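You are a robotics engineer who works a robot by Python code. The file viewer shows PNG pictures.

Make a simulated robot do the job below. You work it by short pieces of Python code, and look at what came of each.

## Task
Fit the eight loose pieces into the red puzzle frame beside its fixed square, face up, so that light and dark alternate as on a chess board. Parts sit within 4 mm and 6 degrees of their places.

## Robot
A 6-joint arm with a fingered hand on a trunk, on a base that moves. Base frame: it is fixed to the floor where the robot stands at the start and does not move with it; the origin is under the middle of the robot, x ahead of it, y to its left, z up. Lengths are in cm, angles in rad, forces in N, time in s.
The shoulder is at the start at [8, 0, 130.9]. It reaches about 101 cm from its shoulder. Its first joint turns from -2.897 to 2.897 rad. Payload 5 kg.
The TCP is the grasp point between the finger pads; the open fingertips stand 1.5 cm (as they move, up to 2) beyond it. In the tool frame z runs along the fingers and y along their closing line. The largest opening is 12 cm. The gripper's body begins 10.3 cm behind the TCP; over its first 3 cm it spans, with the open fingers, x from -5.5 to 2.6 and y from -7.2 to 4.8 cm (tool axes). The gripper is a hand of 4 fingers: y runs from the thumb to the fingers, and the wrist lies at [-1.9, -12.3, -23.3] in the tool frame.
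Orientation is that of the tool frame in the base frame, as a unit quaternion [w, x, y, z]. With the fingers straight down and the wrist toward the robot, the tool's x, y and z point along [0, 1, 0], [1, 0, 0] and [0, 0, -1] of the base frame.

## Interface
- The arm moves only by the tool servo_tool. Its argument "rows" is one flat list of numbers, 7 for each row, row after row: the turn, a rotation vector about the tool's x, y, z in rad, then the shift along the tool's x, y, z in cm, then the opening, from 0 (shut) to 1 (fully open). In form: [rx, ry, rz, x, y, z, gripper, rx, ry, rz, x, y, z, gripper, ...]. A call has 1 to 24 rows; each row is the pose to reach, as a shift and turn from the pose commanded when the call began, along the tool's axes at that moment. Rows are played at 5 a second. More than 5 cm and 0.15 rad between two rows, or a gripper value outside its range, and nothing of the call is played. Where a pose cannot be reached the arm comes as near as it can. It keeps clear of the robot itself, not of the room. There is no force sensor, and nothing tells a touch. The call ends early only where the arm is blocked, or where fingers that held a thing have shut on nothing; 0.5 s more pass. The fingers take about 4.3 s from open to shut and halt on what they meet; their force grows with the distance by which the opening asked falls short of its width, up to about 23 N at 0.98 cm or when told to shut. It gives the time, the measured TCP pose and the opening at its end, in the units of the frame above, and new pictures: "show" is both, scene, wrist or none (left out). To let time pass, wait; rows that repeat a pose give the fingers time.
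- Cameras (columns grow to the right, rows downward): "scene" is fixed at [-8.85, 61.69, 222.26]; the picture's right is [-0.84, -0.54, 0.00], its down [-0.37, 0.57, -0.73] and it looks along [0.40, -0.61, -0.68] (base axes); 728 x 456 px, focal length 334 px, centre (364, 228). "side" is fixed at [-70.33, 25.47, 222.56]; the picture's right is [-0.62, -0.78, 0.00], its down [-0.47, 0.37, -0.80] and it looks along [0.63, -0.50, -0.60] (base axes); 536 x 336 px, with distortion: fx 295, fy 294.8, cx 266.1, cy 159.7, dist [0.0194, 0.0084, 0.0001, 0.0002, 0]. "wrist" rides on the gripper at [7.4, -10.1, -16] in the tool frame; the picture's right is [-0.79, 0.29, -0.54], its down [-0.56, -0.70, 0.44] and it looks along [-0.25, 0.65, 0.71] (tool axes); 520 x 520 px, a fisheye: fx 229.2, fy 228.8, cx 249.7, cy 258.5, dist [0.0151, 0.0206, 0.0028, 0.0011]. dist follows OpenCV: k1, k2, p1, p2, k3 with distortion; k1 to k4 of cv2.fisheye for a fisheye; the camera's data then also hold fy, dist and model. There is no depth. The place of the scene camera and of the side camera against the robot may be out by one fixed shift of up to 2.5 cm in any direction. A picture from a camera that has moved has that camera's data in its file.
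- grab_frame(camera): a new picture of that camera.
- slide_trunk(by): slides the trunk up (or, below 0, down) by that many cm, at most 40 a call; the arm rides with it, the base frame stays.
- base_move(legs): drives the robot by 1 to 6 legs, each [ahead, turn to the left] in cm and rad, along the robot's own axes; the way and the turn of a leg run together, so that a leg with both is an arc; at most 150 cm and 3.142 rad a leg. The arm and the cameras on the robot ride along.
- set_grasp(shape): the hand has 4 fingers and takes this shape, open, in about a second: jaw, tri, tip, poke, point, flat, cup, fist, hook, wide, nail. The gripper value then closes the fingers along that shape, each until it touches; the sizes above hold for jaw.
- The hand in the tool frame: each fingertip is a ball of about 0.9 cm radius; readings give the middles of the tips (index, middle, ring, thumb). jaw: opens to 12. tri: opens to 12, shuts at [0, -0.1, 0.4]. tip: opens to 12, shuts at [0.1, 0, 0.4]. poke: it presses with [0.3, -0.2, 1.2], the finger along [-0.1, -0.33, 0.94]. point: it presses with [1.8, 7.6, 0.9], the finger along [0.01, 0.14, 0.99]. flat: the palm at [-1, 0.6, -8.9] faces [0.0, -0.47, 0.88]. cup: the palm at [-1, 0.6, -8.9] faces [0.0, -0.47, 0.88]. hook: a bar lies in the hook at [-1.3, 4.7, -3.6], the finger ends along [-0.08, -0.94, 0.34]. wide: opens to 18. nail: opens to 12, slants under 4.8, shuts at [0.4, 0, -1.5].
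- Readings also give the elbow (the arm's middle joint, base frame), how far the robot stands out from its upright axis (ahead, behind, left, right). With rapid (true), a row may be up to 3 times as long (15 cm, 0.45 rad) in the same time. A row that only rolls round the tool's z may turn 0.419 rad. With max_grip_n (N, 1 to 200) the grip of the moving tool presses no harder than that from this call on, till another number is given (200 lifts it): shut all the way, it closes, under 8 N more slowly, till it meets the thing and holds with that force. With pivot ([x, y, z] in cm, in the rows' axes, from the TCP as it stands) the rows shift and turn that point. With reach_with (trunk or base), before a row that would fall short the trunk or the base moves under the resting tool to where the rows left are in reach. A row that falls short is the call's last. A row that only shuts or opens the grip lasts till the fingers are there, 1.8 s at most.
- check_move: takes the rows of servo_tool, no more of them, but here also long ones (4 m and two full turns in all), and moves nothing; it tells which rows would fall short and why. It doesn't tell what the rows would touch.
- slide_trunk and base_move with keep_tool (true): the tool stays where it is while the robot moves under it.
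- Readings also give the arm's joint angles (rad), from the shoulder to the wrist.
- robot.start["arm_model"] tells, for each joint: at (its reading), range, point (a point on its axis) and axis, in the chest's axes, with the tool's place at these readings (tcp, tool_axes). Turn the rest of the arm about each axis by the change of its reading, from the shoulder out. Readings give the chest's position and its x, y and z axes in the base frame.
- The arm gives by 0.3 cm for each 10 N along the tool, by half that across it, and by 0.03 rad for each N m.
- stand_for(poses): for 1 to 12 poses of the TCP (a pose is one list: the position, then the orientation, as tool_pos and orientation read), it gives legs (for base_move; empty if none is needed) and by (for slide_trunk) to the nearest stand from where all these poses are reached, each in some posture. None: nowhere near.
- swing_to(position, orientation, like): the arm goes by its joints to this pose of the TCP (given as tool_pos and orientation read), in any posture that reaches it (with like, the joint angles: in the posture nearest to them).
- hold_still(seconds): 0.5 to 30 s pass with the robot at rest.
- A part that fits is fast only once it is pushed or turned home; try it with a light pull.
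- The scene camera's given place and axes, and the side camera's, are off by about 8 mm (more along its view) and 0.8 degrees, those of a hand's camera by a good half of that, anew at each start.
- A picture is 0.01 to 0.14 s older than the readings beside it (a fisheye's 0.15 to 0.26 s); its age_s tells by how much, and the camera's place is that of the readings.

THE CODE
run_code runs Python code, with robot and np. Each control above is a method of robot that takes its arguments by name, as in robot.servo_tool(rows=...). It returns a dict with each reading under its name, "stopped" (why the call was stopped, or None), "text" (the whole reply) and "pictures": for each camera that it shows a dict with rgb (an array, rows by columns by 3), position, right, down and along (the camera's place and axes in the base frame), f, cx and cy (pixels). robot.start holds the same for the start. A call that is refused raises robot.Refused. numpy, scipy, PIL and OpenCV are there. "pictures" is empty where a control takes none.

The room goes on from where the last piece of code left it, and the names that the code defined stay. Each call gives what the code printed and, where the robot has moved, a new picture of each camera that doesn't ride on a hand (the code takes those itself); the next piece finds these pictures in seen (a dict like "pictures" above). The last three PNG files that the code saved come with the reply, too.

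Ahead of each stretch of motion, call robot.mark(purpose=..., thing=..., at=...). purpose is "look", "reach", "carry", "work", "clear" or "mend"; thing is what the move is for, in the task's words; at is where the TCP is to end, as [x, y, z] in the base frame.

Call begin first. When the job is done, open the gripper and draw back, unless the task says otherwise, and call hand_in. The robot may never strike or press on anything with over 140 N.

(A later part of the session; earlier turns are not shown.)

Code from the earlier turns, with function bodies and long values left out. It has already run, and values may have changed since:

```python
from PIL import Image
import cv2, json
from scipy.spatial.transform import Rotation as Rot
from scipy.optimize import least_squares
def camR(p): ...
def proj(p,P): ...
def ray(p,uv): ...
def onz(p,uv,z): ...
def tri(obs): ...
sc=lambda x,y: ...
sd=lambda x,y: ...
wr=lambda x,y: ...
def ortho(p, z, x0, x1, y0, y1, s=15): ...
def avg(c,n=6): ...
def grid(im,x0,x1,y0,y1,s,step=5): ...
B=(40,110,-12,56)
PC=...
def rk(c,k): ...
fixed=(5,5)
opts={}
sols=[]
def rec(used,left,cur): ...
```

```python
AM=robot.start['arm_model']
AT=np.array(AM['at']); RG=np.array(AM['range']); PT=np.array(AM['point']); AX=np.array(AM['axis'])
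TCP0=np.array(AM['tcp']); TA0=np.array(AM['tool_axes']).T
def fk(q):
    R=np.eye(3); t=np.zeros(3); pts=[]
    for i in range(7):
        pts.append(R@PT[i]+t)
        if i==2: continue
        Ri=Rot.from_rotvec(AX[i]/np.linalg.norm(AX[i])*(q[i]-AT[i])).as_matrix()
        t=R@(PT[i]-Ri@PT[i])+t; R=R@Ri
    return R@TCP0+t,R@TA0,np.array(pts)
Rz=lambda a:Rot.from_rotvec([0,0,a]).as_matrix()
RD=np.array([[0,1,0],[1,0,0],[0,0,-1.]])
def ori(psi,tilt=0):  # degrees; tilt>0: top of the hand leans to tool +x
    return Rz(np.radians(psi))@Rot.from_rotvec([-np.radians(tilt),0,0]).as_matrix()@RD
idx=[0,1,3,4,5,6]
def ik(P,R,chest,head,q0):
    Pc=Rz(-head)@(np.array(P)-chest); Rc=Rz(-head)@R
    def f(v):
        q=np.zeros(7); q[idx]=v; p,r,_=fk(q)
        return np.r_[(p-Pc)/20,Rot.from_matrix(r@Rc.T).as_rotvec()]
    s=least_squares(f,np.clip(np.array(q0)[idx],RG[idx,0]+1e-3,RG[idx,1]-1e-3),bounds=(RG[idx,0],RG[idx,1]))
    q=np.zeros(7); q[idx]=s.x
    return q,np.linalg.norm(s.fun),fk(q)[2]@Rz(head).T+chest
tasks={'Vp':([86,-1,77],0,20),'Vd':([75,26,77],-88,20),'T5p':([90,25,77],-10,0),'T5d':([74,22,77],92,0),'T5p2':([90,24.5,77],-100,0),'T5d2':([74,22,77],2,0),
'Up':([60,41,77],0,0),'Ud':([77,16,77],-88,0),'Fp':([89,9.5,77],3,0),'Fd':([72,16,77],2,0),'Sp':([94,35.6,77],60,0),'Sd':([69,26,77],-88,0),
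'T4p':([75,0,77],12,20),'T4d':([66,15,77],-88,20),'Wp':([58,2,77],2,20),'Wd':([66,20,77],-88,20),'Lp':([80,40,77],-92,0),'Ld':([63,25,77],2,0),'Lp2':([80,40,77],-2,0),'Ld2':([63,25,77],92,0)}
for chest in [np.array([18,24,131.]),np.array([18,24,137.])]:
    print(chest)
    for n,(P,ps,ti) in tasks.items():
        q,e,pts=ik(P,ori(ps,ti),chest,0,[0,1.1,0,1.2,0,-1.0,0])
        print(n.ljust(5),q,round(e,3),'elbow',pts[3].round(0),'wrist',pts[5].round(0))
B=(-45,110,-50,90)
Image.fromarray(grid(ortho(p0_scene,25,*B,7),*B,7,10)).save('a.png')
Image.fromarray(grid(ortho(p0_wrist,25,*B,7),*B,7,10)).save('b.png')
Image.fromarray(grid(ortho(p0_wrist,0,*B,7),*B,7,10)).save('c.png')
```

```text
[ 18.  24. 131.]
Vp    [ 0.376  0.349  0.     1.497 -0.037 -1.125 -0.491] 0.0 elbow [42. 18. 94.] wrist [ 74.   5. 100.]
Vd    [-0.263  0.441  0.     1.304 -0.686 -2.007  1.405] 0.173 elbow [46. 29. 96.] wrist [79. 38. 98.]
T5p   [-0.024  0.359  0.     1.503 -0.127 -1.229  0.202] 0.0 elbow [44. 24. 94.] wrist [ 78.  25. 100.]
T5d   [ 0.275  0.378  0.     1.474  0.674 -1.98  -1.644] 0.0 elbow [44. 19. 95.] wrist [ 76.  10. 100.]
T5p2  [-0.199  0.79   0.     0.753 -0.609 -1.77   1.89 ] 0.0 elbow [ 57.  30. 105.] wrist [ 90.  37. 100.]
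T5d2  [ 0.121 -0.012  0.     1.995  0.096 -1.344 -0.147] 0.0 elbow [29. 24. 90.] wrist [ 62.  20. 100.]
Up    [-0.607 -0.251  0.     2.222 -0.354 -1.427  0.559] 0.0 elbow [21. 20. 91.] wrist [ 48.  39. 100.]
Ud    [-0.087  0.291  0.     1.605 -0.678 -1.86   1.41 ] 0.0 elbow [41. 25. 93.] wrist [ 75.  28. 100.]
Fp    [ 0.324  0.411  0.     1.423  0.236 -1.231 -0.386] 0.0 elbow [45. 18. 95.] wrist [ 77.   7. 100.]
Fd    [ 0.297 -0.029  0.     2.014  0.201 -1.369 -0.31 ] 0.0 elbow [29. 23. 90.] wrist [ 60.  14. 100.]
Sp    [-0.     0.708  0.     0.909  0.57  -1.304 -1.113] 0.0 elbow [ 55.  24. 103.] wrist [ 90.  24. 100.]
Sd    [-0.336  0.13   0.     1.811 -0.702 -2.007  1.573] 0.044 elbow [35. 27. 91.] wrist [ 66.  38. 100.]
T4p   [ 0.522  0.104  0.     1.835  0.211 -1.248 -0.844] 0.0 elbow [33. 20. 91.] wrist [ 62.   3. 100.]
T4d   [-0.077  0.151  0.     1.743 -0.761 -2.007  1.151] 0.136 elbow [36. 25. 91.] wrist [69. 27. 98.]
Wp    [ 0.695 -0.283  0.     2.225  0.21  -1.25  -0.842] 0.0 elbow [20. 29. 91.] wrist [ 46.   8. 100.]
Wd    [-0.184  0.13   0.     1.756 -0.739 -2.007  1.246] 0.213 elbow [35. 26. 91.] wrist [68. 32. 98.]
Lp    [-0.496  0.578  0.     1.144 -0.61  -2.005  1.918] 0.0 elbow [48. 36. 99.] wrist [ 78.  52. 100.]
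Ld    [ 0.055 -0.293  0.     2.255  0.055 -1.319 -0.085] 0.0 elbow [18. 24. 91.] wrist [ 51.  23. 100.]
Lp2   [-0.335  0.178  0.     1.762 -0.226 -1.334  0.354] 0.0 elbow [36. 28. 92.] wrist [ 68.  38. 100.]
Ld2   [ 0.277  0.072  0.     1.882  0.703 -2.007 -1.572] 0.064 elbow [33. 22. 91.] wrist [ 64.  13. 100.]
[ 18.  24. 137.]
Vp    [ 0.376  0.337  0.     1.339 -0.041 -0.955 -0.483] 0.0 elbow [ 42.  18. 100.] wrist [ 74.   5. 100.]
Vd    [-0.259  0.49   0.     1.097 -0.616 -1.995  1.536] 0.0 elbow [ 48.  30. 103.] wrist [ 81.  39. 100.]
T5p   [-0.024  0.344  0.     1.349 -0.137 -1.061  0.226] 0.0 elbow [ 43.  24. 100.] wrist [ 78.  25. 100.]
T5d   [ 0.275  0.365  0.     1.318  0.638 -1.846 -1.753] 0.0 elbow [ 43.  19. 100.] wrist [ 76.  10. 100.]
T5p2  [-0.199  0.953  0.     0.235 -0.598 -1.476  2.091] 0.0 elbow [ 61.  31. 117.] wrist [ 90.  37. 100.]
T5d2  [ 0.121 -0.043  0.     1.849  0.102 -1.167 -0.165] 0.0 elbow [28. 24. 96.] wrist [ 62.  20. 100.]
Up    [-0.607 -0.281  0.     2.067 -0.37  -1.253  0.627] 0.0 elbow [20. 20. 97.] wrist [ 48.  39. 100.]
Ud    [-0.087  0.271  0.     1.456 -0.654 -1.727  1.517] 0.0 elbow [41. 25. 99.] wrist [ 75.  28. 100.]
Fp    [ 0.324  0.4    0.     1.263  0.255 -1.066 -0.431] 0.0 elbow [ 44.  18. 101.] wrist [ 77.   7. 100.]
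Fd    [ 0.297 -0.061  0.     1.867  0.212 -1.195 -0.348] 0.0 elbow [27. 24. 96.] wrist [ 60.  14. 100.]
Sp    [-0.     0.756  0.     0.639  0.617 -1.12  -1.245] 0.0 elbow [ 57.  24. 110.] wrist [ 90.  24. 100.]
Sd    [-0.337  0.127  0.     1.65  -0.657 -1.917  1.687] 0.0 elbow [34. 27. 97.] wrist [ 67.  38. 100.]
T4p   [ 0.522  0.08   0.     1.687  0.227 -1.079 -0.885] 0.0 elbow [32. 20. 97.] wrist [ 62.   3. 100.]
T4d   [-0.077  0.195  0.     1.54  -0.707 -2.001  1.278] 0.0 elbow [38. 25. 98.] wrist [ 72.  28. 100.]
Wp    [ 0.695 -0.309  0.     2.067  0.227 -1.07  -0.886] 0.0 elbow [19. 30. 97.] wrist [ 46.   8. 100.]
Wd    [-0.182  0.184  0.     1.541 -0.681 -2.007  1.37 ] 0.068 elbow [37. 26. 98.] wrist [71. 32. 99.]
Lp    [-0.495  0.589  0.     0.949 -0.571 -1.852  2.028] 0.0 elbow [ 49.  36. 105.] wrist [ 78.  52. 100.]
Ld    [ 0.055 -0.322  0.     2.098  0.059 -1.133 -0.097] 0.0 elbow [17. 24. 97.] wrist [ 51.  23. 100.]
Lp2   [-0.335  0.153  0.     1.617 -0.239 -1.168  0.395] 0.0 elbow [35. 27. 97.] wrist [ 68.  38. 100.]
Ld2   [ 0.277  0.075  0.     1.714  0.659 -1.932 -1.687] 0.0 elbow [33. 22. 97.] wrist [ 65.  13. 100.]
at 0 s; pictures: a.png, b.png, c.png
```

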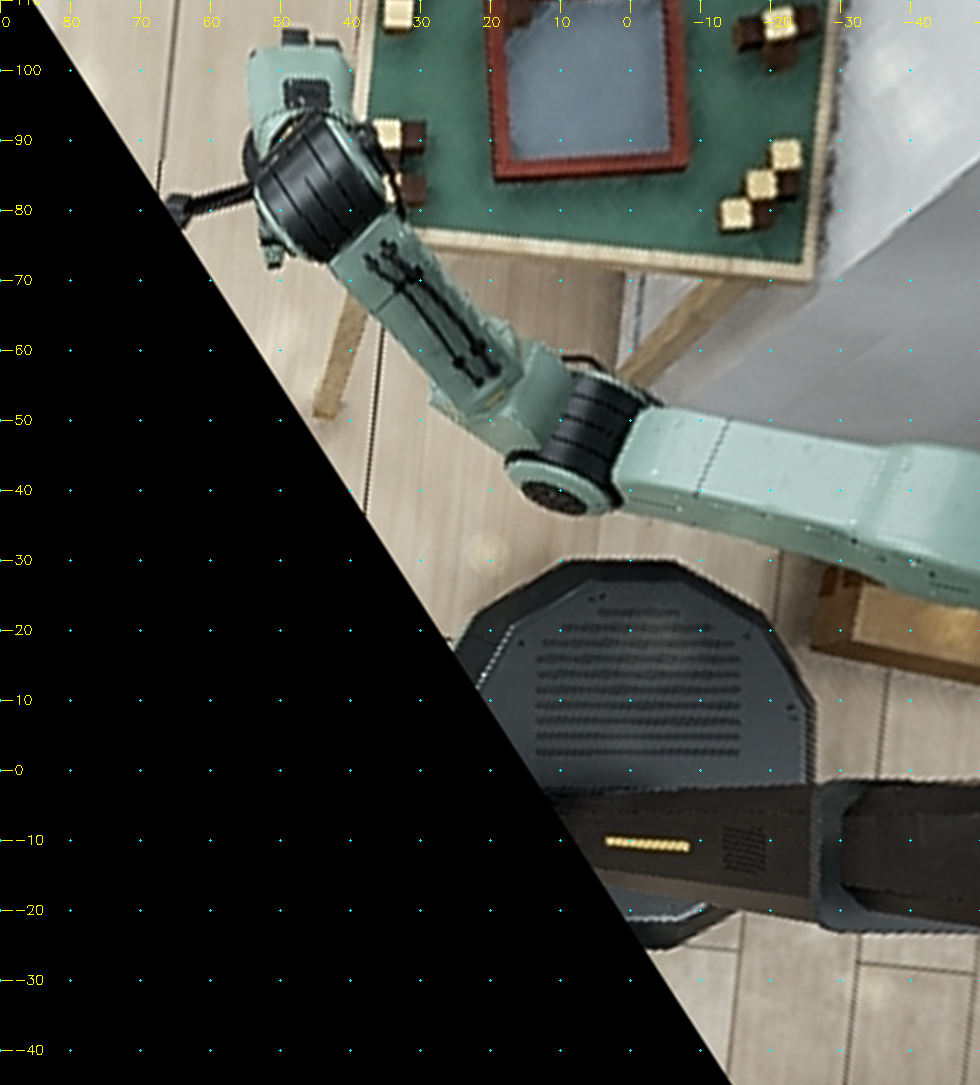

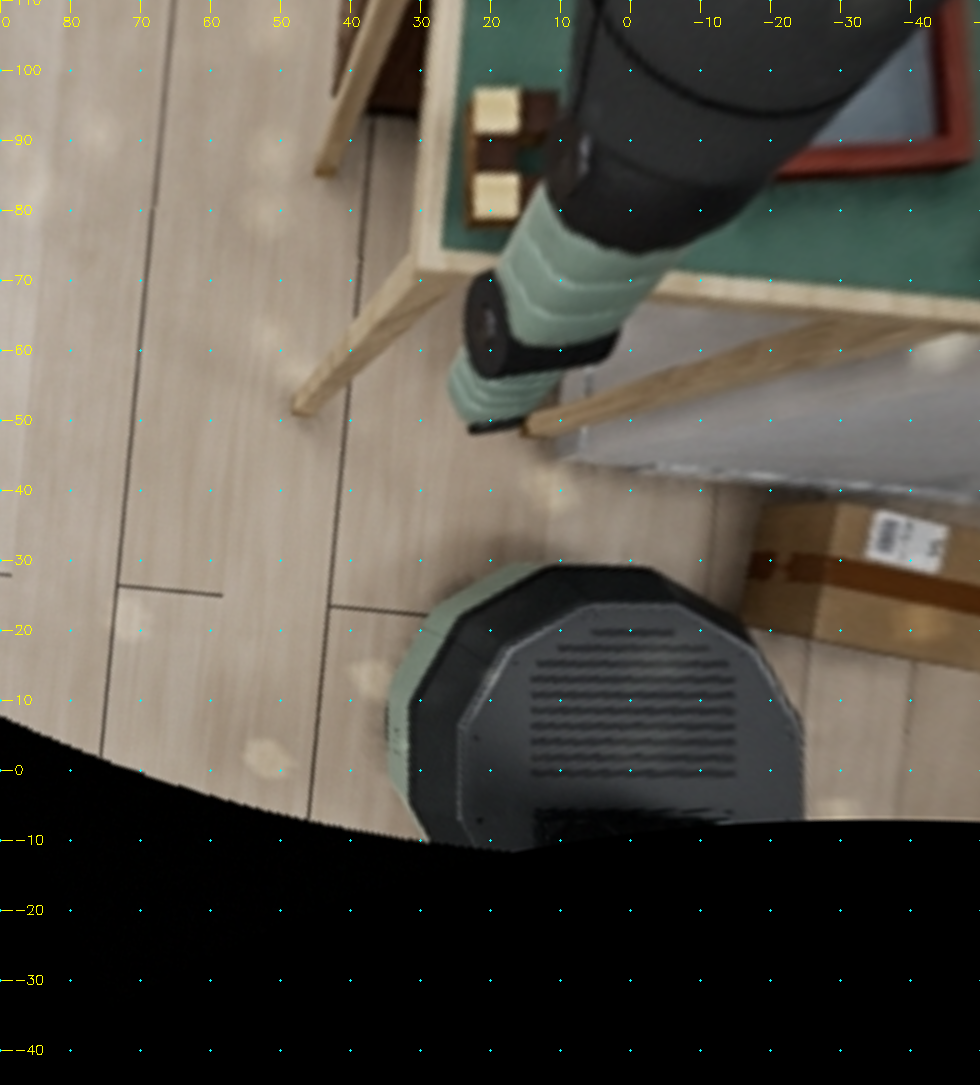

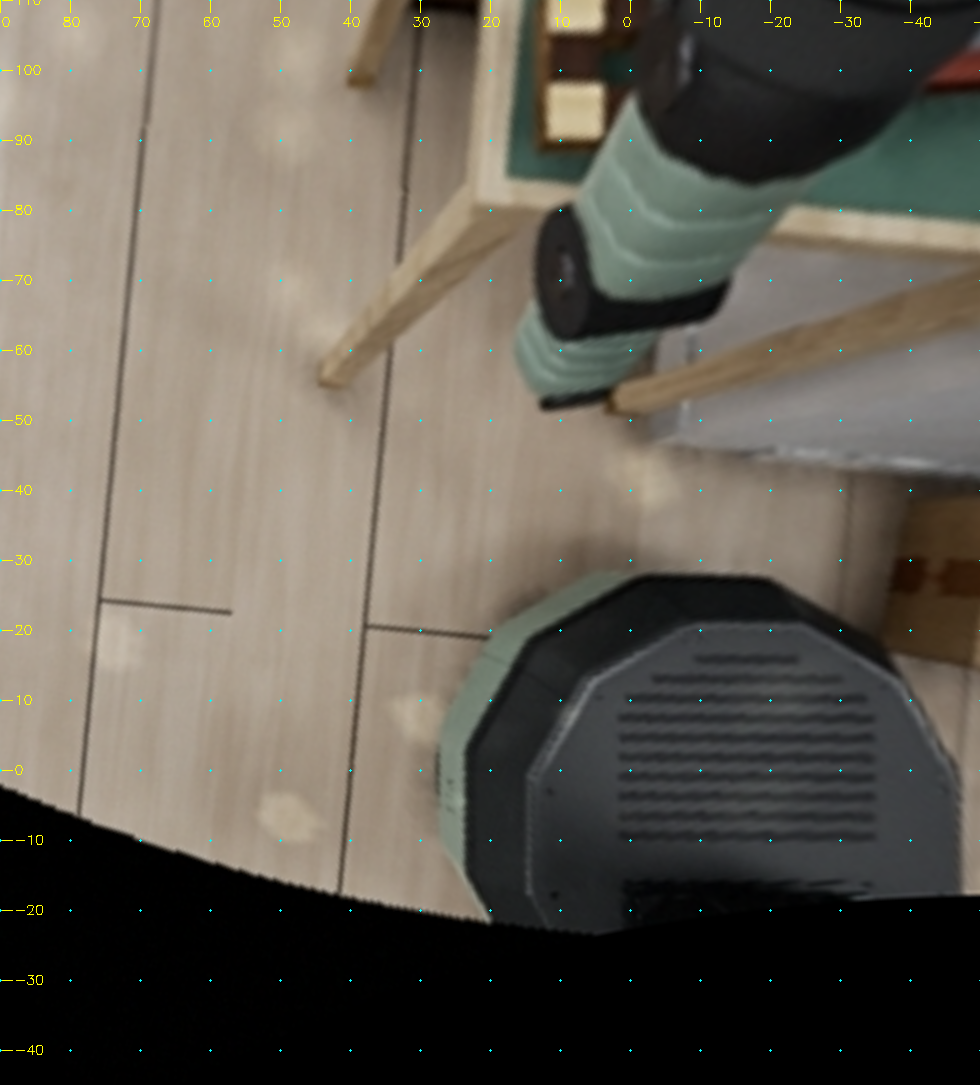

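```python
from scipy.spatial.transform import Slerp
from scipy.ndimage import gaussian_filter1d, map_coordinates
def Rof(r):
    w,x,y,z=r['orientation']; return Rot.from_quat([x,y,z,w]).as_matrix()
S={'r':robot.start,'g':1.0}
PICS=[]
def upd(r,quiet=False):
    if 'tool_pos' in r: S['r']=r
    if not quiet: print('t',r.get('clock'),'pos',r.get('tool_pos'),'q',r.get('orientation'),'gap',r.get('finger_gap'),'stopped',r.get('stopped'),'\n tips',r.get('fingertips'),'\n joints',r.get('joint angles'),'chest',r.get('chest position'))
    return r
def cur(): return np.array(S['r']['tool_pos']),Rof(S['r'])
def plan(wps,step=3.5,astep=0.12,blend=3.0,nmin=2,start=None):
    # wps: list of (pos,R,gap_cm); smooth eased path through them
    P0,R0=cur() if start is None else start
    Ps=[P0]+[np.array(w[0],float) for w in wps]; Rs=[R0]+[w[1] for w in wps]; Gs=[S['g']]
    for w in wps: Gs.append(Gs[-1] if w[2] is None else w[2]/12)
    L=[max(np.linalg.norm(Ps[i+1]-Ps[i])/step,np.linalg.norm(Rot.from_matrix(Rs[i].T@Rs[i+1]).as_rotvec())/astep,1e-3) for i in range(len(wps))]
    s=np.r_[0,np.cumsum(L)]; N=600; u=np.linspace(0,s[-1],N)
    P=np.stack([np.interp(u,s,[p[k] for p in Ps]) for k in range(3)],1)
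    if len(wps)>1 and blend>0:
        sig=min(blend/step/s[-1]*N/2,N/8); pad=int(4*sig)+1
        Q=np.r_[2*P[0]-P[pad:0:-1],P,2*P[-1]-P[-2:-pad-2:-1]]
        P=gaussian_filter1d(Q,sig,axis=0)[pad:pad+N]
    sl=Slerp(s,Rot.from_matrix(np.array(Rs)))
    n=max(nmin,int(np.ceil(s[-1]+2.2)) if s[-1]>0.6 else nmin)
    v=np.minimum(1,np.minimum((np.arange(n)+1)/2.5,(n-np.arange(n)-.4)/3.0)); t=np.minimum(np.cumsum(v)/v.sum()*s[-1],s[-1])
    out=[(np.array([np.interp(x,u,P[:,k]) for k in range(3)]),sl(x).as_matrix(),float(np.interp(x,s,Gs))) for x in t]
    return P0,R0,out
def torows(P0,R0,out):
    rows=[]
    for P,R,g in out: rows+=list(Rot.from_matrix(R0.T@R).as_rotvec())+list(R0.T@(P-P0))+[float(np.clip(g,0,1))]
    return [float(x) for x in rows]
def go(wps,check=False,kw={},**k):
    P0,R0,out=plan(wps,**k)
    if check:
        o=out if len(out)<=24 else out[::-1][::2][::-1]
        print(len(out),robot.check_move(rows=torows(P0,R0,o))['text']); return out
    while out:
        o,out=out[:24],out[24:]
        r=robot.servo_tool(rows=torows(P0,R0,o),**kw); P0,R0,S['g']=o[-1]
        upd(r,quiet=bool(out) and not r['stopped'])
        if r['stopped']: print(r['text']); break
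    return r
def snap(name=None,save='c.png'):
    r=robot.grab_frame(camera='wrist'); p=dict(r['pictures']['wrist'])
    if 'tool_pos' in r: S['r']=r
    p['P'],p['R']=cur(); p['tips']=np.array(S['r']['fingertips']); p['name']=name; p['read']={k:v for k,v in S['r'].items() if k!='pictures'}
    PICS.append(p)
    if save: Image.fromarray(p['rgb']).resize((1040,1040),Image.BICUBIC).save(save)
    return p
go([([68,16,95],ori(0),11)],check=True)
robot.mark(purpose='reach',thing='F-shaped puzzle piece',at=[68,16,95])
upd(robot.set_grasp(shape='tip'))
go([([68,16,95],ori(0),11)])
p=snap('way1')
```

```text
16 every row is in reach
fingertips at the last pose, as now bent (base frame): [[74.8, 16.6, 94.5], [74.9, 14.4, 94.4], [74.9, 12.2, 94.9], [61.1, 15.8, 94.7]]
t 0.9 pos [44.65, 56.08, 107.02] q [0.002, 0.706, 0.708, 0.0] gap 11.57 stopped None 
 tips [[-0.03, 6.37, 0.56], [-1.19, -0.41, -5.05], [-3.26, -0.87, -6.31], [0.04, -6.96, 0.1]] 
 joints [-1.147, 0.867, 0.0, 1.541, -0.653, -2.011, 0.738] chest [0.04, 0.06, 130.87]
t 4.6 pos [68.02, 15.84, 95.14] q [0.001, 0.706, 0.708, 0.0] gap 11.05 stopped None 
 tips [[0.07, 5.92, 0.52], [-1.1, -0.4, -5.48], [-3.26, -0.94, -6.53], [0.02, -6.64, 0.27]] 
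 joints [-0.281, 0.499, 0.0, 1.857, -0.168, -1.726, 0.201] chest [0.04, 0.04, 130.87]
at 5 s; pictures: scene, side, c.png
```

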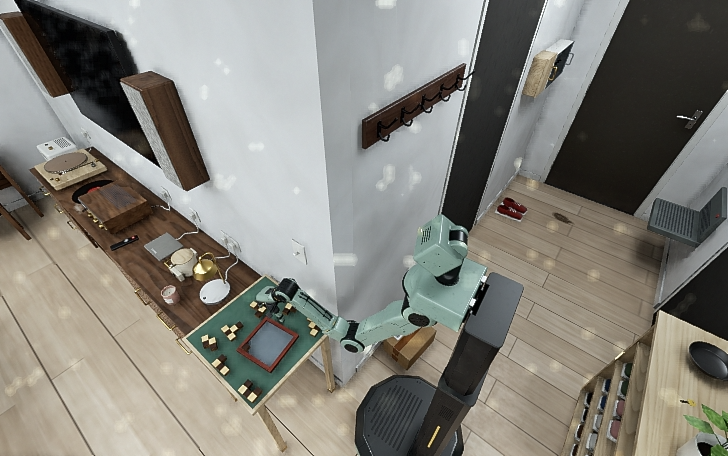

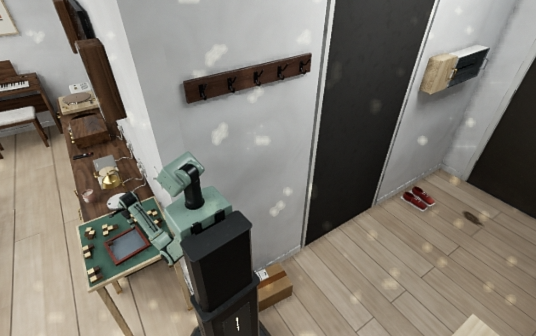

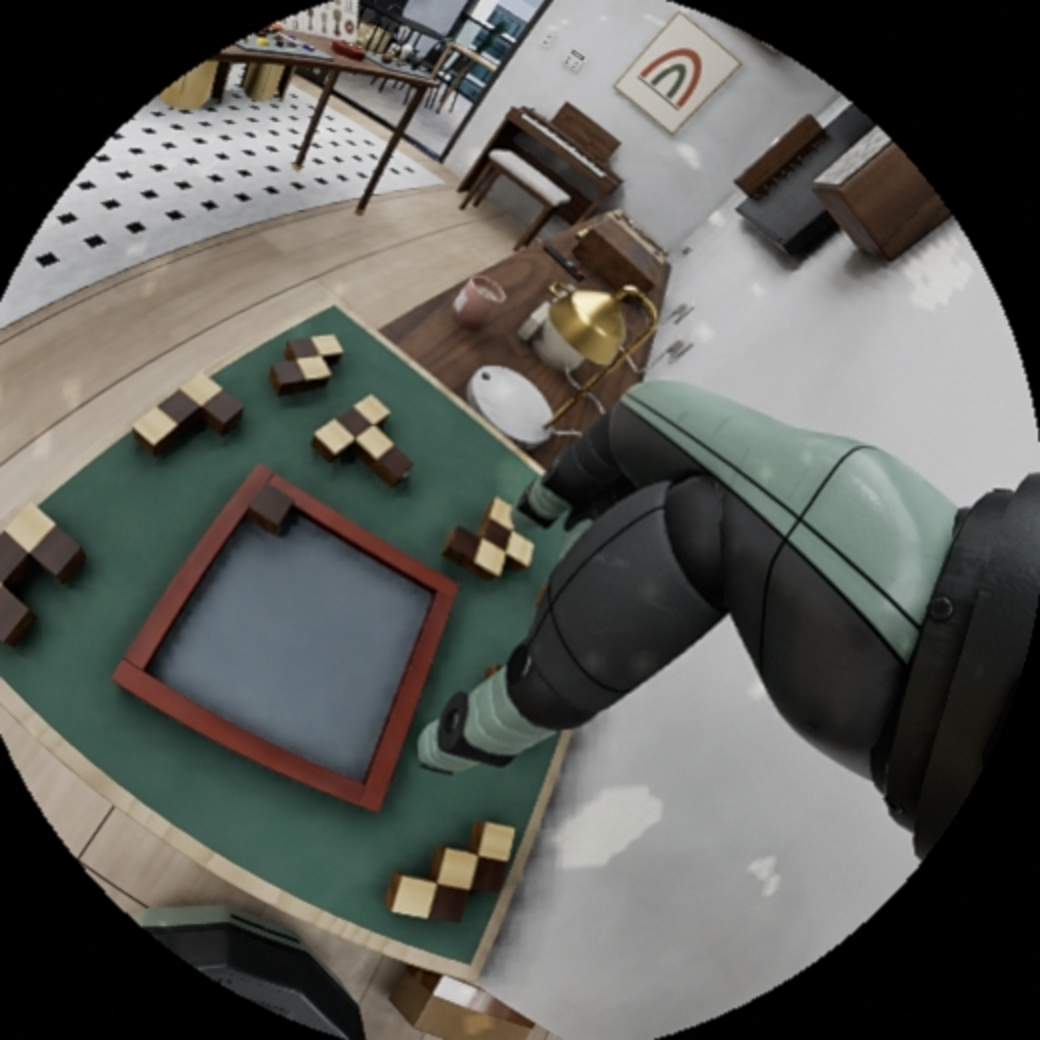

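```python
p1=PICS[-1]; p1_scene=seen['scene']; p1_side=seen['side']
a=robot.grab_frame(camera='wrist'); print(a.keys()); a=a['pictures']['wrist']
print(np.abs(a['rgb'].astype(int)-p1['rgb']).mean(), a['position'],p1['position'])
print('cam in tool',p1['R'].T@(p1['position']-p1['P']),'\n',camR(p1)@p1['R'])
B=(46,106,-10,50)
Image.fromarray(grid(ortho(p1,77,*B,18),*B,18)).save('a.png')
Image.fromarray(grid(ortho(p1_scene,77,*B,18),*B,18)).save('b.png')
def gam(im,g=0.6): return (255*(im/255.)**g).astype(np.uint8)
Image.fromarray(gam(p1['rgb'][190:410,50:280])).resize((1150,1100),Image.BICUBIC).save('c.png')
```

```text
dict_keys(['stopped', 'text', 'taken', 'pictures'])
5.657444526627219 [ 58.    23.14 111.11] [ 58.    23.14 111.11]
cam in tool [  7.306  -9.977 -15.994] 
 [[-0.791  0.286 -0.541]
 [-0.558 -0.7    0.445]
 [-0.251  0.654  0.714]]
at 5 s; pictures: a.png, b.png, c.png
```

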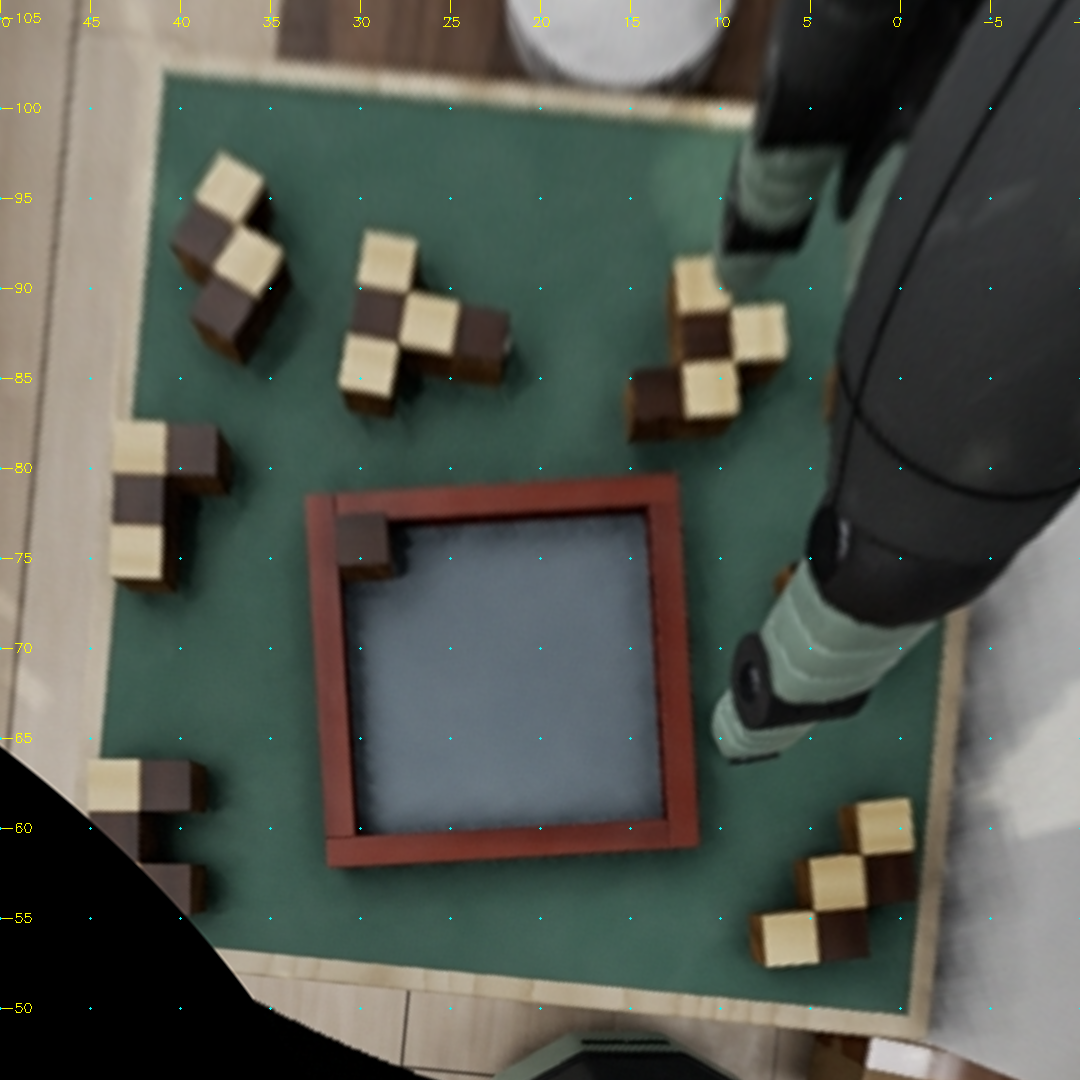

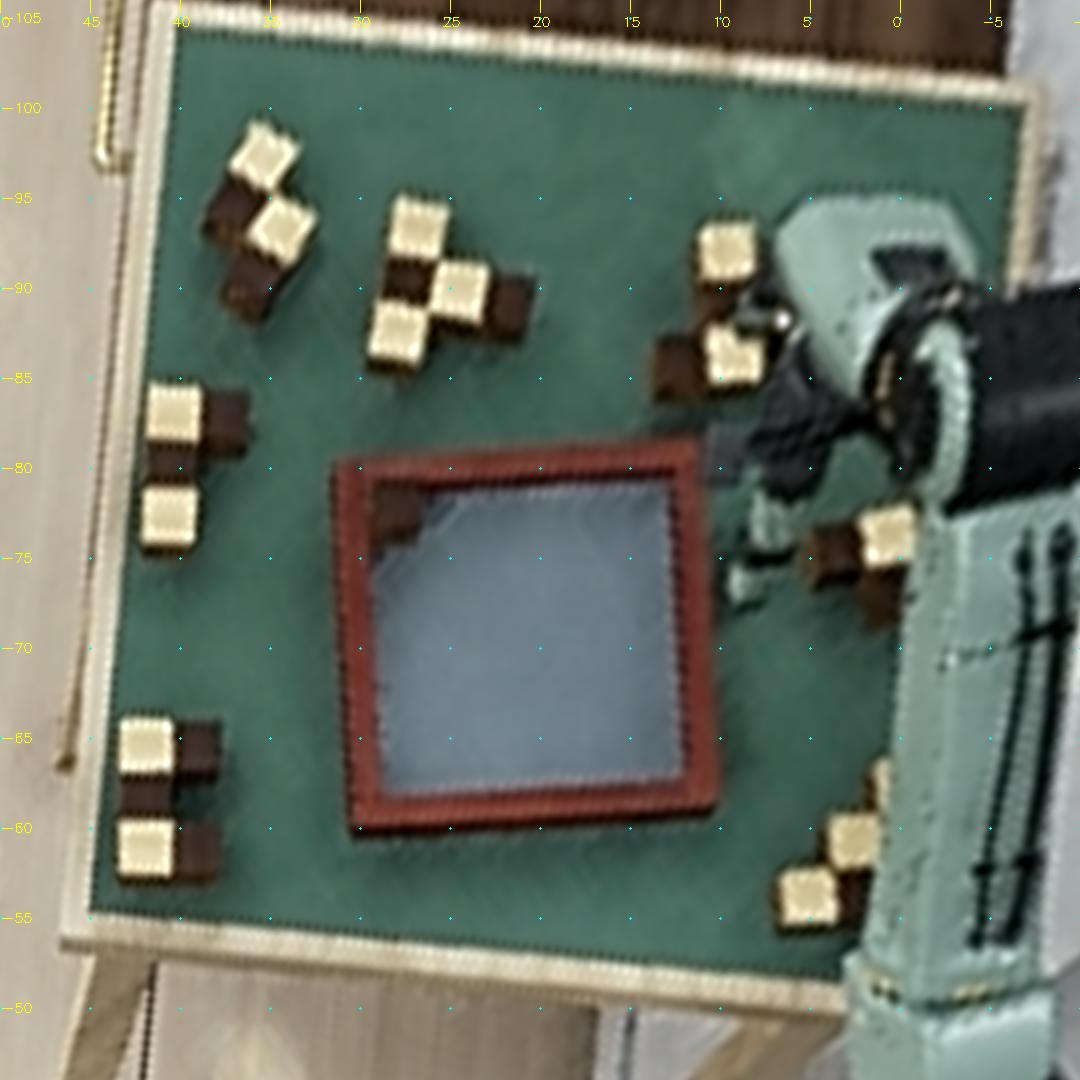

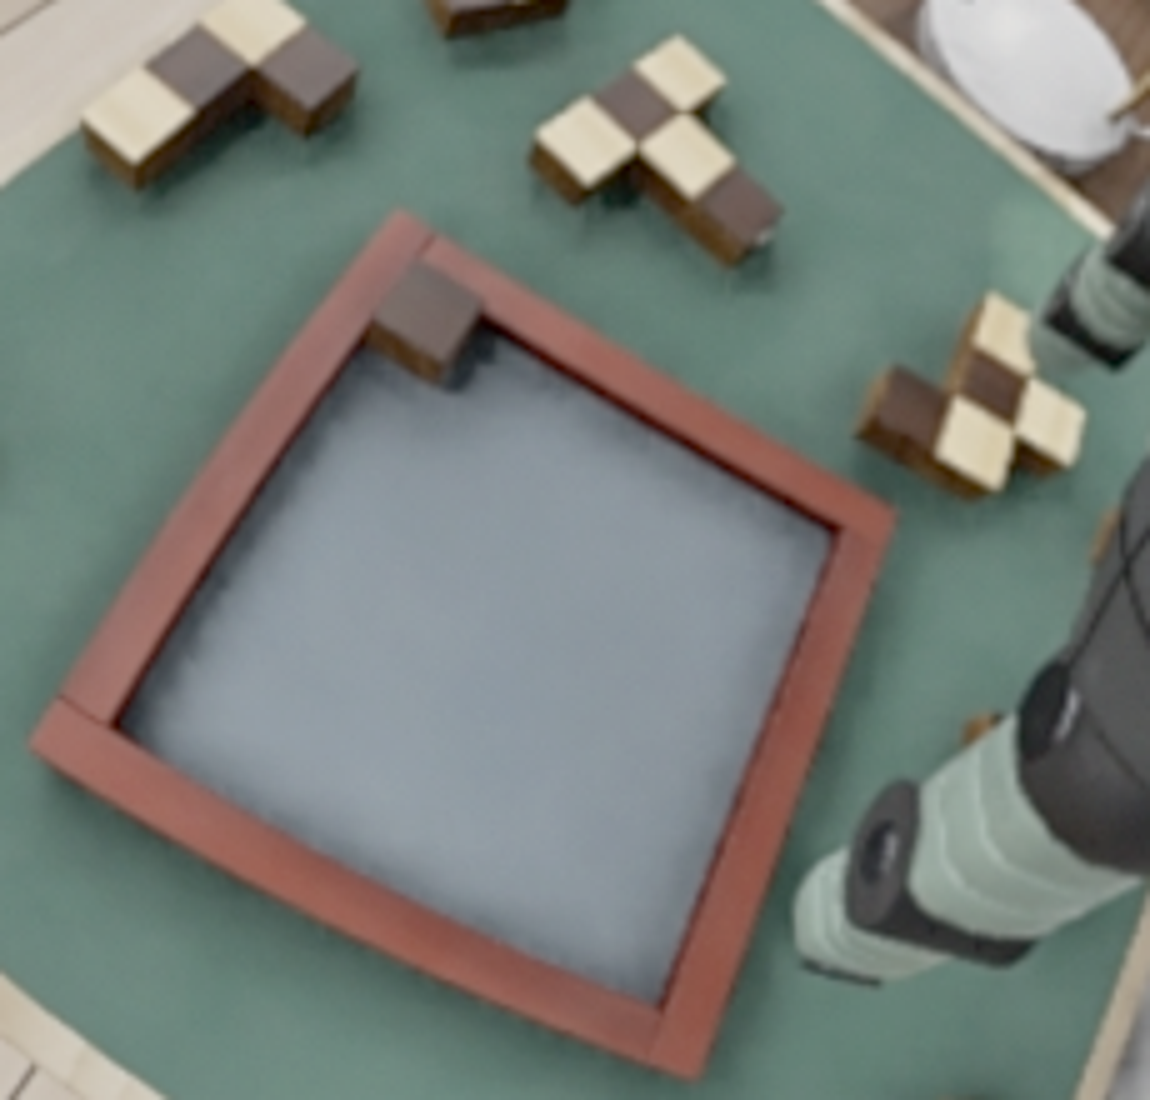

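```python
tasks={'Vp':([83.6,-.4,77],0,16),'Vd':([73,27,81],-88,16),'T5p':([88,26,77],-99,0),'T5d':([73,23,81],2,0),'T5p2':([88,26,77],-9,0),'T5d2':([73,23,81],92,0),
'Up':([59,42,77],0,0),'Ud':([75,18,81],-88,0),'Fp':([87,11,77],4,0),'Fd':([70,18,81],2,0),'Sp':([92,37,77],58,0),'Sd':([67,27,81],-88,0),
'T4p':([73,2,77],12,18),'T4d':([65,16,81],-88,18),'Wp':([56,3.4,77],3,15),'Wd':([64,22,81],-88,15),'Lp':([81,41,77],-92,0),'Ld':([63,26,81],2,0),'Lp2':([78,42,77],-2,0),'Ld2':([61,26,81],92,0),'now':([68,16,95],0,0)}
def legsend(legs):
    x=y=h=0
    for d,t in legs:
        if abs(t)<1e-9: x+=d*np.cos(h); y+=d*np.sin(h)
        else: x+=d/t*(np.sin(h+t)-np.sin(h)); y-=d/t*(np.cos(h+t)-np.cos(h)); h+=t
    return x,y,h
legs=[[13,1.55],[7,0],[20,-1.25]]
bx,by,bh=legsend(legs); print(bx,by,bh)
for z in [139,143]:
    chest=np.array([bx,by,z]); print(chest)
    for n,(P,ps,ti) in tasks.items():
        q,e,pts=ik(P,ori(ps,ti),chest,bh,[0.3,0.5,0,1.2,0,-1.0,0])
        print(n.ljust(5),q,round(e,3),'elbow',pts[3].round(0),'wrist',pts[5].round(0))
d=ray(p0_scene,[298,251])[0]; c=p0_scene['position']+[-2,1.5,0]
t=(-2.9-0.1*(c[0]-47.9)-c[1])/(d[1]+0.1*d[0]); print('switch',c+t*d)
print('lamp',tri([(p1_scene,np.array([205,270])),(p1,np.array([294,162]))]))
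```

```text
19.799063898593566 30.16384147149204 0.30000000000000004
[ 19.799  30.164 139.   ]
Vp    [ 0.874  0.364  0.     1.25   0.176 -0.938 -0.722] 0.0 elbow [ 43.  23. 102.] wrist [ 71.   4. 100.]
Vd    [ 0.161  0.309  0.     1.45  -0.688 -2.004  1.361] 0.0 elbow [ 43.  35. 101.] wrist [ 77.  39. 104.]
T5p   [ 0.202  0.651  0.     0.777 -0.623 -1.607  1.86 ] 0.0 elbow [ 55.  35. 109.] wrist [ 88.  38. 100.]
T5d   [ 0.642 -0.052  0.     1.917  0.235 -1.262 -0.379] 0.0 elbow [29. 32. 98.] wrist [ 61.  21. 104.]
T5p2  [ 0.434  0.264  0.     1.409 -0.016 -1.027  0.026] 0.0 elbow [ 42.  31. 101.] wrist [ 76.  26. 100.]
T5d2  [ 0.726  0.374  0.     1.363  0.627 -1.978 -1.847] 0.0 elbow [ 44.  25. 103.] wrist [ 75.  11. 104.]
Up    [-0.073 -0.431  0.     2.112 -0.251 -1.083  0.423] 0.0 elbow [ 15.  28. 100.] wrist [ 47.  40. 100.]
Ud    [ 0.351  0.186  0.     1.632 -0.652 -1.717  1.353] 0.0 elbow [ 39.  32. 100.] wrist [ 73.  30. 104.]
Fp    [ 0.774  0.394  0.     1.215  0.363 -1.065 -0.632] 0.0 elbow [ 45.  24. 103.] wrist [ 75.   8. 100.]
Fd    [ 0.808 -0.068  0.     1.934  0.327 -1.307 -0.537] 0.0 elbow [28. 32. 98.] wrist [ 58.  16. 104.]
Sp    [ 0.416  0.62   0.     0.834  0.619 -1.214 -1.279] 0.0 elbow [ 54.  29. 108.] wrist [ 87.  26. 100.]
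Sd    [ 0.122  0.006  0.     1.854 -0.678 -1.886  1.505] 0.0 elbow [31. 33. 98.] wrist [ 65.  39. 104.]
T4p   [ 1.009  0.115  0.     1.591  0.377 -1.1   -1.092] 0.0 elbow [34. 27. 99.] wrist [ 60.   5. 100.]
T4d   [ 0.395  0.122  0.     1.7   -0.736 -1.929  1.105] 0.0 elbow [36. 32. 99.] wrist [ 70.  28. 104.]
Wp    [ 1.31  -0.191  0.     1.925  0.469 -1.222 -1.197] 0.0 elbow [25. 36. 98.] wrist [ 44.   7. 100.]
Wd    [ 0.252  0.066  0.     1.776 -0.718 -1.997  1.24 ] 0.0 elbow [34. 33. 99.] wrist [ 68.  34. 104.]
Lp    [-0.081  0.477  0.     1.081 -0.602 -1.806  1.917] 0.0 elbow [ 48.  41. 105.] wrist [ 79.  53. 100.]
Ld    [ 0.664 -0.312  0.     2.15   0.249 -1.24  -0.407] 0.0 elbow [19. 36. 99.] wrist [ 51.  24. 104.]
Lp2   [ 0.094  0.025  0.     1.715 -0.161 -1.113  0.265] 0.0 elbow [32. 34. 98.] wrist [ 66.  40. 100.]
Ld2   [ 0.775  0.023  0.     1.817  0.64  -2.007 -1.822] 0.102 elbow [32. 30. 98.] wrist [ 62.  15. 104.]
now   [ 0.878  0.049  0.     2.252  0.339 -1.728 -0.425] 0.0 elbow [32. 29. 99.] wrist [ 56.  14. 118.]
[ 19.799  30.164 143.   ]
Vp    [ 0.874  0.38   0.     1.108  0.196 -0.814 -0.753] 0.0 elbow [ 43.  22. 107.] wrist [ 71.   4. 100.]
Vd    [ 0.161  0.307  0.     1.336 -0.658 -1.913  1.439] 0.0 elbow [ 43.  35. 105.] wrist [ 77.  39. 104.]
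T5p   [ 0.202  0.733  0.     0.496 -0.628 -1.446  1.976] 0.0 elbow [ 57.  35. 115.] wrist [ 88.  38. 100.]
T5d   [ 0.642 -0.064  0.     1.812  0.245 -1.148 -0.409] 0.0 elbow [ 29.  32. 102.] wrist [ 61.  21. 104.]
T5p2  [ 0.434  0.272  0.     1.28  -0.018 -0.906  0.029] 0.0 elbow [ 42.  31. 105.] wrist [ 76.  26. 100.]
T5d2  [ 0.726  0.374  0.     1.245  0.602 -1.882 -1.92 ] 0.0 elbow [ 44.  25. 107.] wrist [ 75.  11. 104.]
Up    [-0.073 -0.425  0.     1.992 -0.269 -0.972  0.457] 0.0 elbow [ 15.  28. 104.] wrist [ 47.  40. 100.]
Ud    [ 0.351  0.179  0.     1.525 -0.645 -1.626  1.422] 0.0 elbow [ 38.  32. 104.] wrist [ 73.  30. 104.]
Fp    [ 0.774  0.411  0.     1.07   0.393 -0.946 -0.688] 0.0 elbow [ 45.  23. 107.] wrist [ 75.   8. 100.]
Fd    [ 0.808 -0.08   0.     1.829  0.34  -1.196 -0.578] 0.0 elbow [ 28.  32. 102.] wrist [ 58.  16. 104.]
Sp    [ 0.416  0.683  0.     0.594  0.667 -1.072 -1.396] 0.0 elbow [ 56.  29. 114.] wrist [ 87.  26. 100.]
Sd    [ 0.122 -0.006  0.     1.749 -0.658 -1.795  1.58 ] 0.0 elbow [ 31.  33. 102.] wrist [ 65.  39. 104.]
T4p   [ 1.009  0.119  0.     1.469  0.403 -0.991 -1.143] 0.0 elbow [ 34.  27. 103.] wrist [ 60.   5. 100.]
T4d   [ 0.395  0.114  0.     1.593 -0.711 -1.842  1.185] 0.0 elbow [ 36.  32. 103.] wrist [ 70.  28. 104.]
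Wp    [ 1.31  -0.19   0.     1.808  0.492 -1.119 -1.255] 0.0 elbow [ 25.  36. 102.] wrist [ 44.   7. 100.]
Wd    [ 0.252  0.056  0.     1.67  -0.688 -1.908  1.32 ] 0.0 elbow [ 34.  33. 103.] wrist [ 68.  34. 104.]
Lp    [-0.081  0.503  0.     0.917 -0.588 -1.692  1.995] 0.0 elbow [ 49.  41. 109.] wrist [ 79.  53. 100.]
Ld    [ 0.664 -0.322  0.     2.039  0.262 -1.124 -0.44 ] 0.0 elbow [ 19.  36. 103.] wrist [ 51.  24. 104.]
Lp2   [ 0.094  0.025  0.     1.598 -0.172 -0.998  0.287] 0.0 elbow [ 32.  34. 102.] wrist [ 66.  40. 100.]
Ld2   [ 0.78   0.061  0.     1.673  0.615 -2.007 -1.897] 0.0 elbow [ 33.  30. 103.] wrist [ 63.  14. 104.]
now   [ 0.878 -0.008  0.     2.18   0.335 -1.607 -0.468] 0.0 elbow [ 30.  31. 102.] wrist [ 56.  14. 118.]
switch [ 67.167  -4.827 115.889]
lamp (array([122.624,  12.42 ,  86.378]), [array([-0.9,  1.1]), array([2.2, 0.9])])
at 5 s; pictures: none, as the robot has not moved
```

```python
def snap(name=None,save='c.png',n=4):
    ps=[robot.grab_frame(camera='wrist')['pictures']['wrist'] for i in range(n)]
    p=dict(ps[-1]); p['rgb']=np.mean([q['rgb'] for q in ps],0).round().astype(np.uint8)
    p['P'],p['R']=cur(); p['tips']=np.array(S['r']['fingertips']); p['name']=name; p['read']={k:v for k,v in S['r'].items() if k!='pictures'}
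    PICS.append(p)
    if save: Image.fromarray(gam(p['rgb'],.75)).resize((1040,1040),Image.BICUBIC).save(save)
    print('pic',len(PICS)-1,name,'cam in tool',p['R'].T@(p['position']-p['P']),'drift',np.round(ps[-1]['position']-ps[0]['position'],2))
    return p
PICS.clear(); snap('way1',None)
robot.mark(purpose='reach',thing='F-shaped puzzle piece',at=[68,16,95])
r=upd(robot.slide_trunk(by=12,keep_tool=True))
r=upd(robot.base_move(legs=legs,keep_tool=True)); print(r['text'])
p=snap('way2')
```

```text
pic 0 way1 cam in tool [  7.306  -9.977 -15.994] drift [0. 0. 0.]
t 6.9 pos [68.11, 15.83, 94.9] q [0.001, 0.706, 0.708, 0.0] gap 11.05 stopped None 
 tips [[0.07, 5.92, 0.52], [-1.1, -0.4, -5.48], [-3.26, -0.94, -6.53], [0.02, -6.64, 0.27]] 
 joints [-0.283, 0.356, 0.0, 1.7, -0.169, -1.428, 0.251] chest [-0.03, -0.0, 142.72]
t 31.5 pos [68.39, 16.77, 95.03] q [0.001, 0.705, 0.709, 0.003] gap 11.05 stopped None 
 tips [[0.07, 5.92, 0.52], [-1.1, -0.4, -5.48], [-3.26, -0.94, -6.53], [0.02, -6.64, 0.27]] 
 joints [0.876, -0.003, 0.0, 2.185, 0.335, -1.611, -0.456] chest [19.78, 30.31, 142.58]
clock: 31.5
tool_pos: [68.39, 16.77, 95.03]
orientation: [0.001, 0.705, 0.709, 0.003]
finger_gap: 11.05
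shape: tip
fingertips: [[0.07, 5.92, 0.52], [-1.1, -0.4, -5.48], [-3.26, -0.94, -6.53], [0.02, -6.64, 0.27]]
joint angles: [0.876, -0.003, 0.0, 2.185, 0.335, -1.611, -0.456]
elbow: [30.69, 30.79, 101.77]
trunk travel left (down, up): [-70.6, 13.4]
robot x, y, heading: [19.55, 30.59, 0.315]
stands out: [49.1, 29.6, 33.8, 34.3]
chest position: [19.78, 30.31, 142.58]
chest axes: [[0.9518, 0.3067, 0.0001], [-0.3067, 0.9518, 0.0001], [-0.0001, -0.0001, 1.0]]
pic 1 way2 cam in tool [  7.333 -10.158 -16.047] drift [0. 0. 0.]
at 32 s; pictures: scene, side, c.png
```

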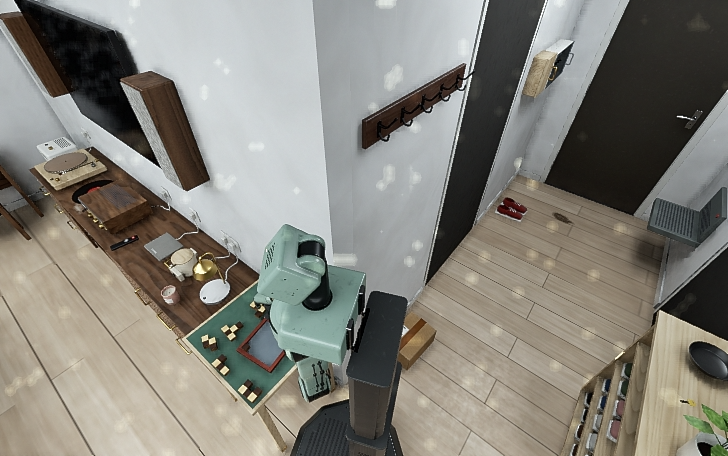

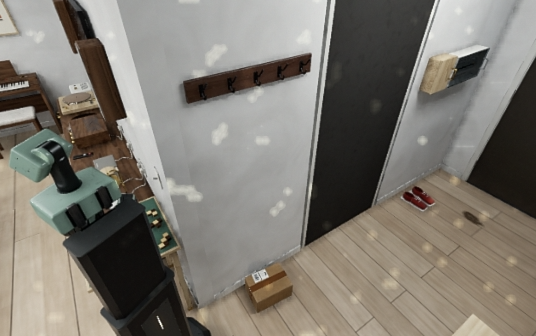

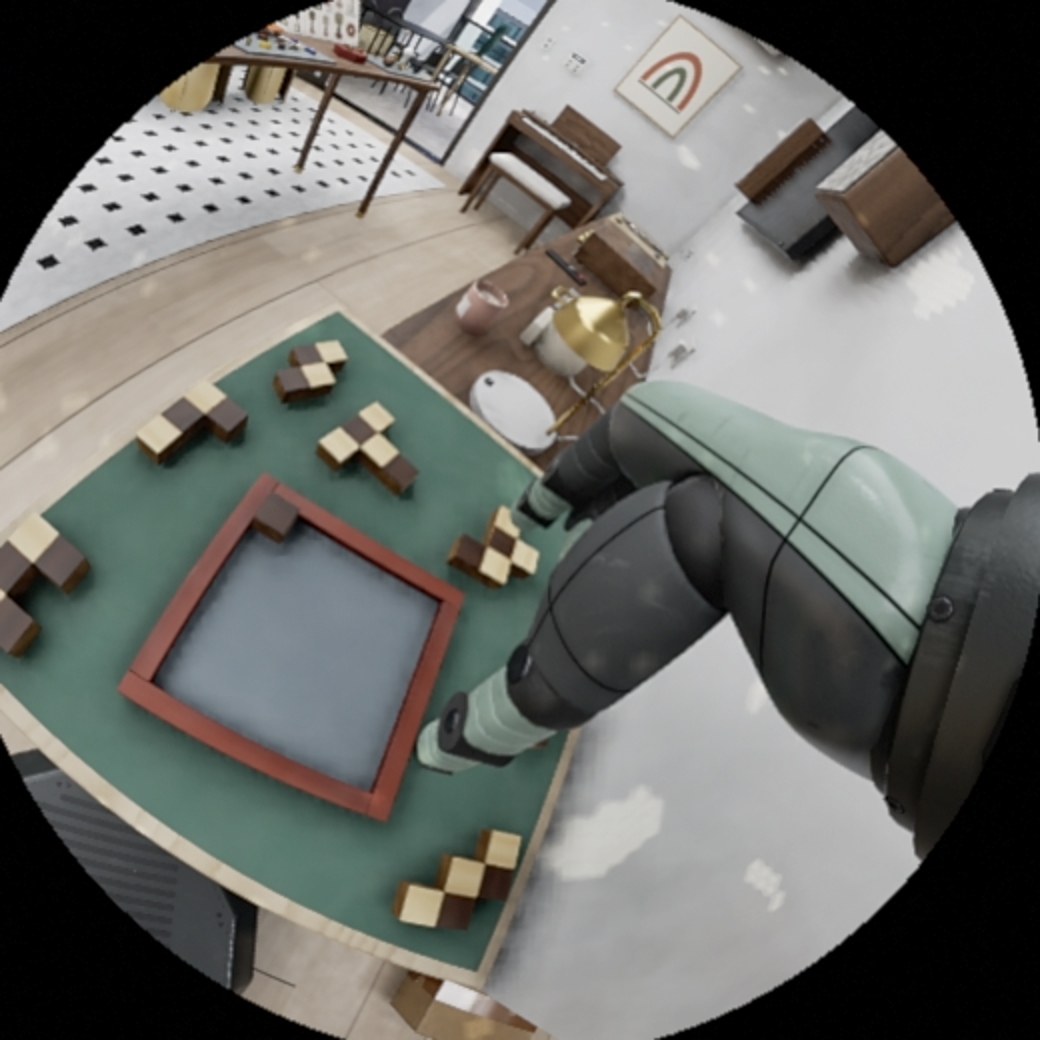

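```python
robot.mark(purpose='reach',thing='F-shaped puzzle piece',at=[87.3,10.9,82])
go([([87.3,10.9,82],ori(4),11)])
p=snap('Fhover')
```

```text
t 33.7 pos [87.3, 10.91, 82.02] q [-0.002, 0.681, 0.732, -0.002] gap 11.05 stopped None 
 tips [[0.07, 5.92, 0.52], [-1.1, -0.4, -5.48], [-3.26, -0.94, -6.53], [0.02, -6.64, 0.27]] 
 joints [0.785, 0.407, 0.0, 1.239, 0.358, -1.105, -0.62] chest [19.8, 30.3, 142.58]
pic 2 Fhover cam in tool [  7.493 -10.077 -16.052] drift [0. 0. 0.]
at 34 s; pictures: scene, side, c.png
```

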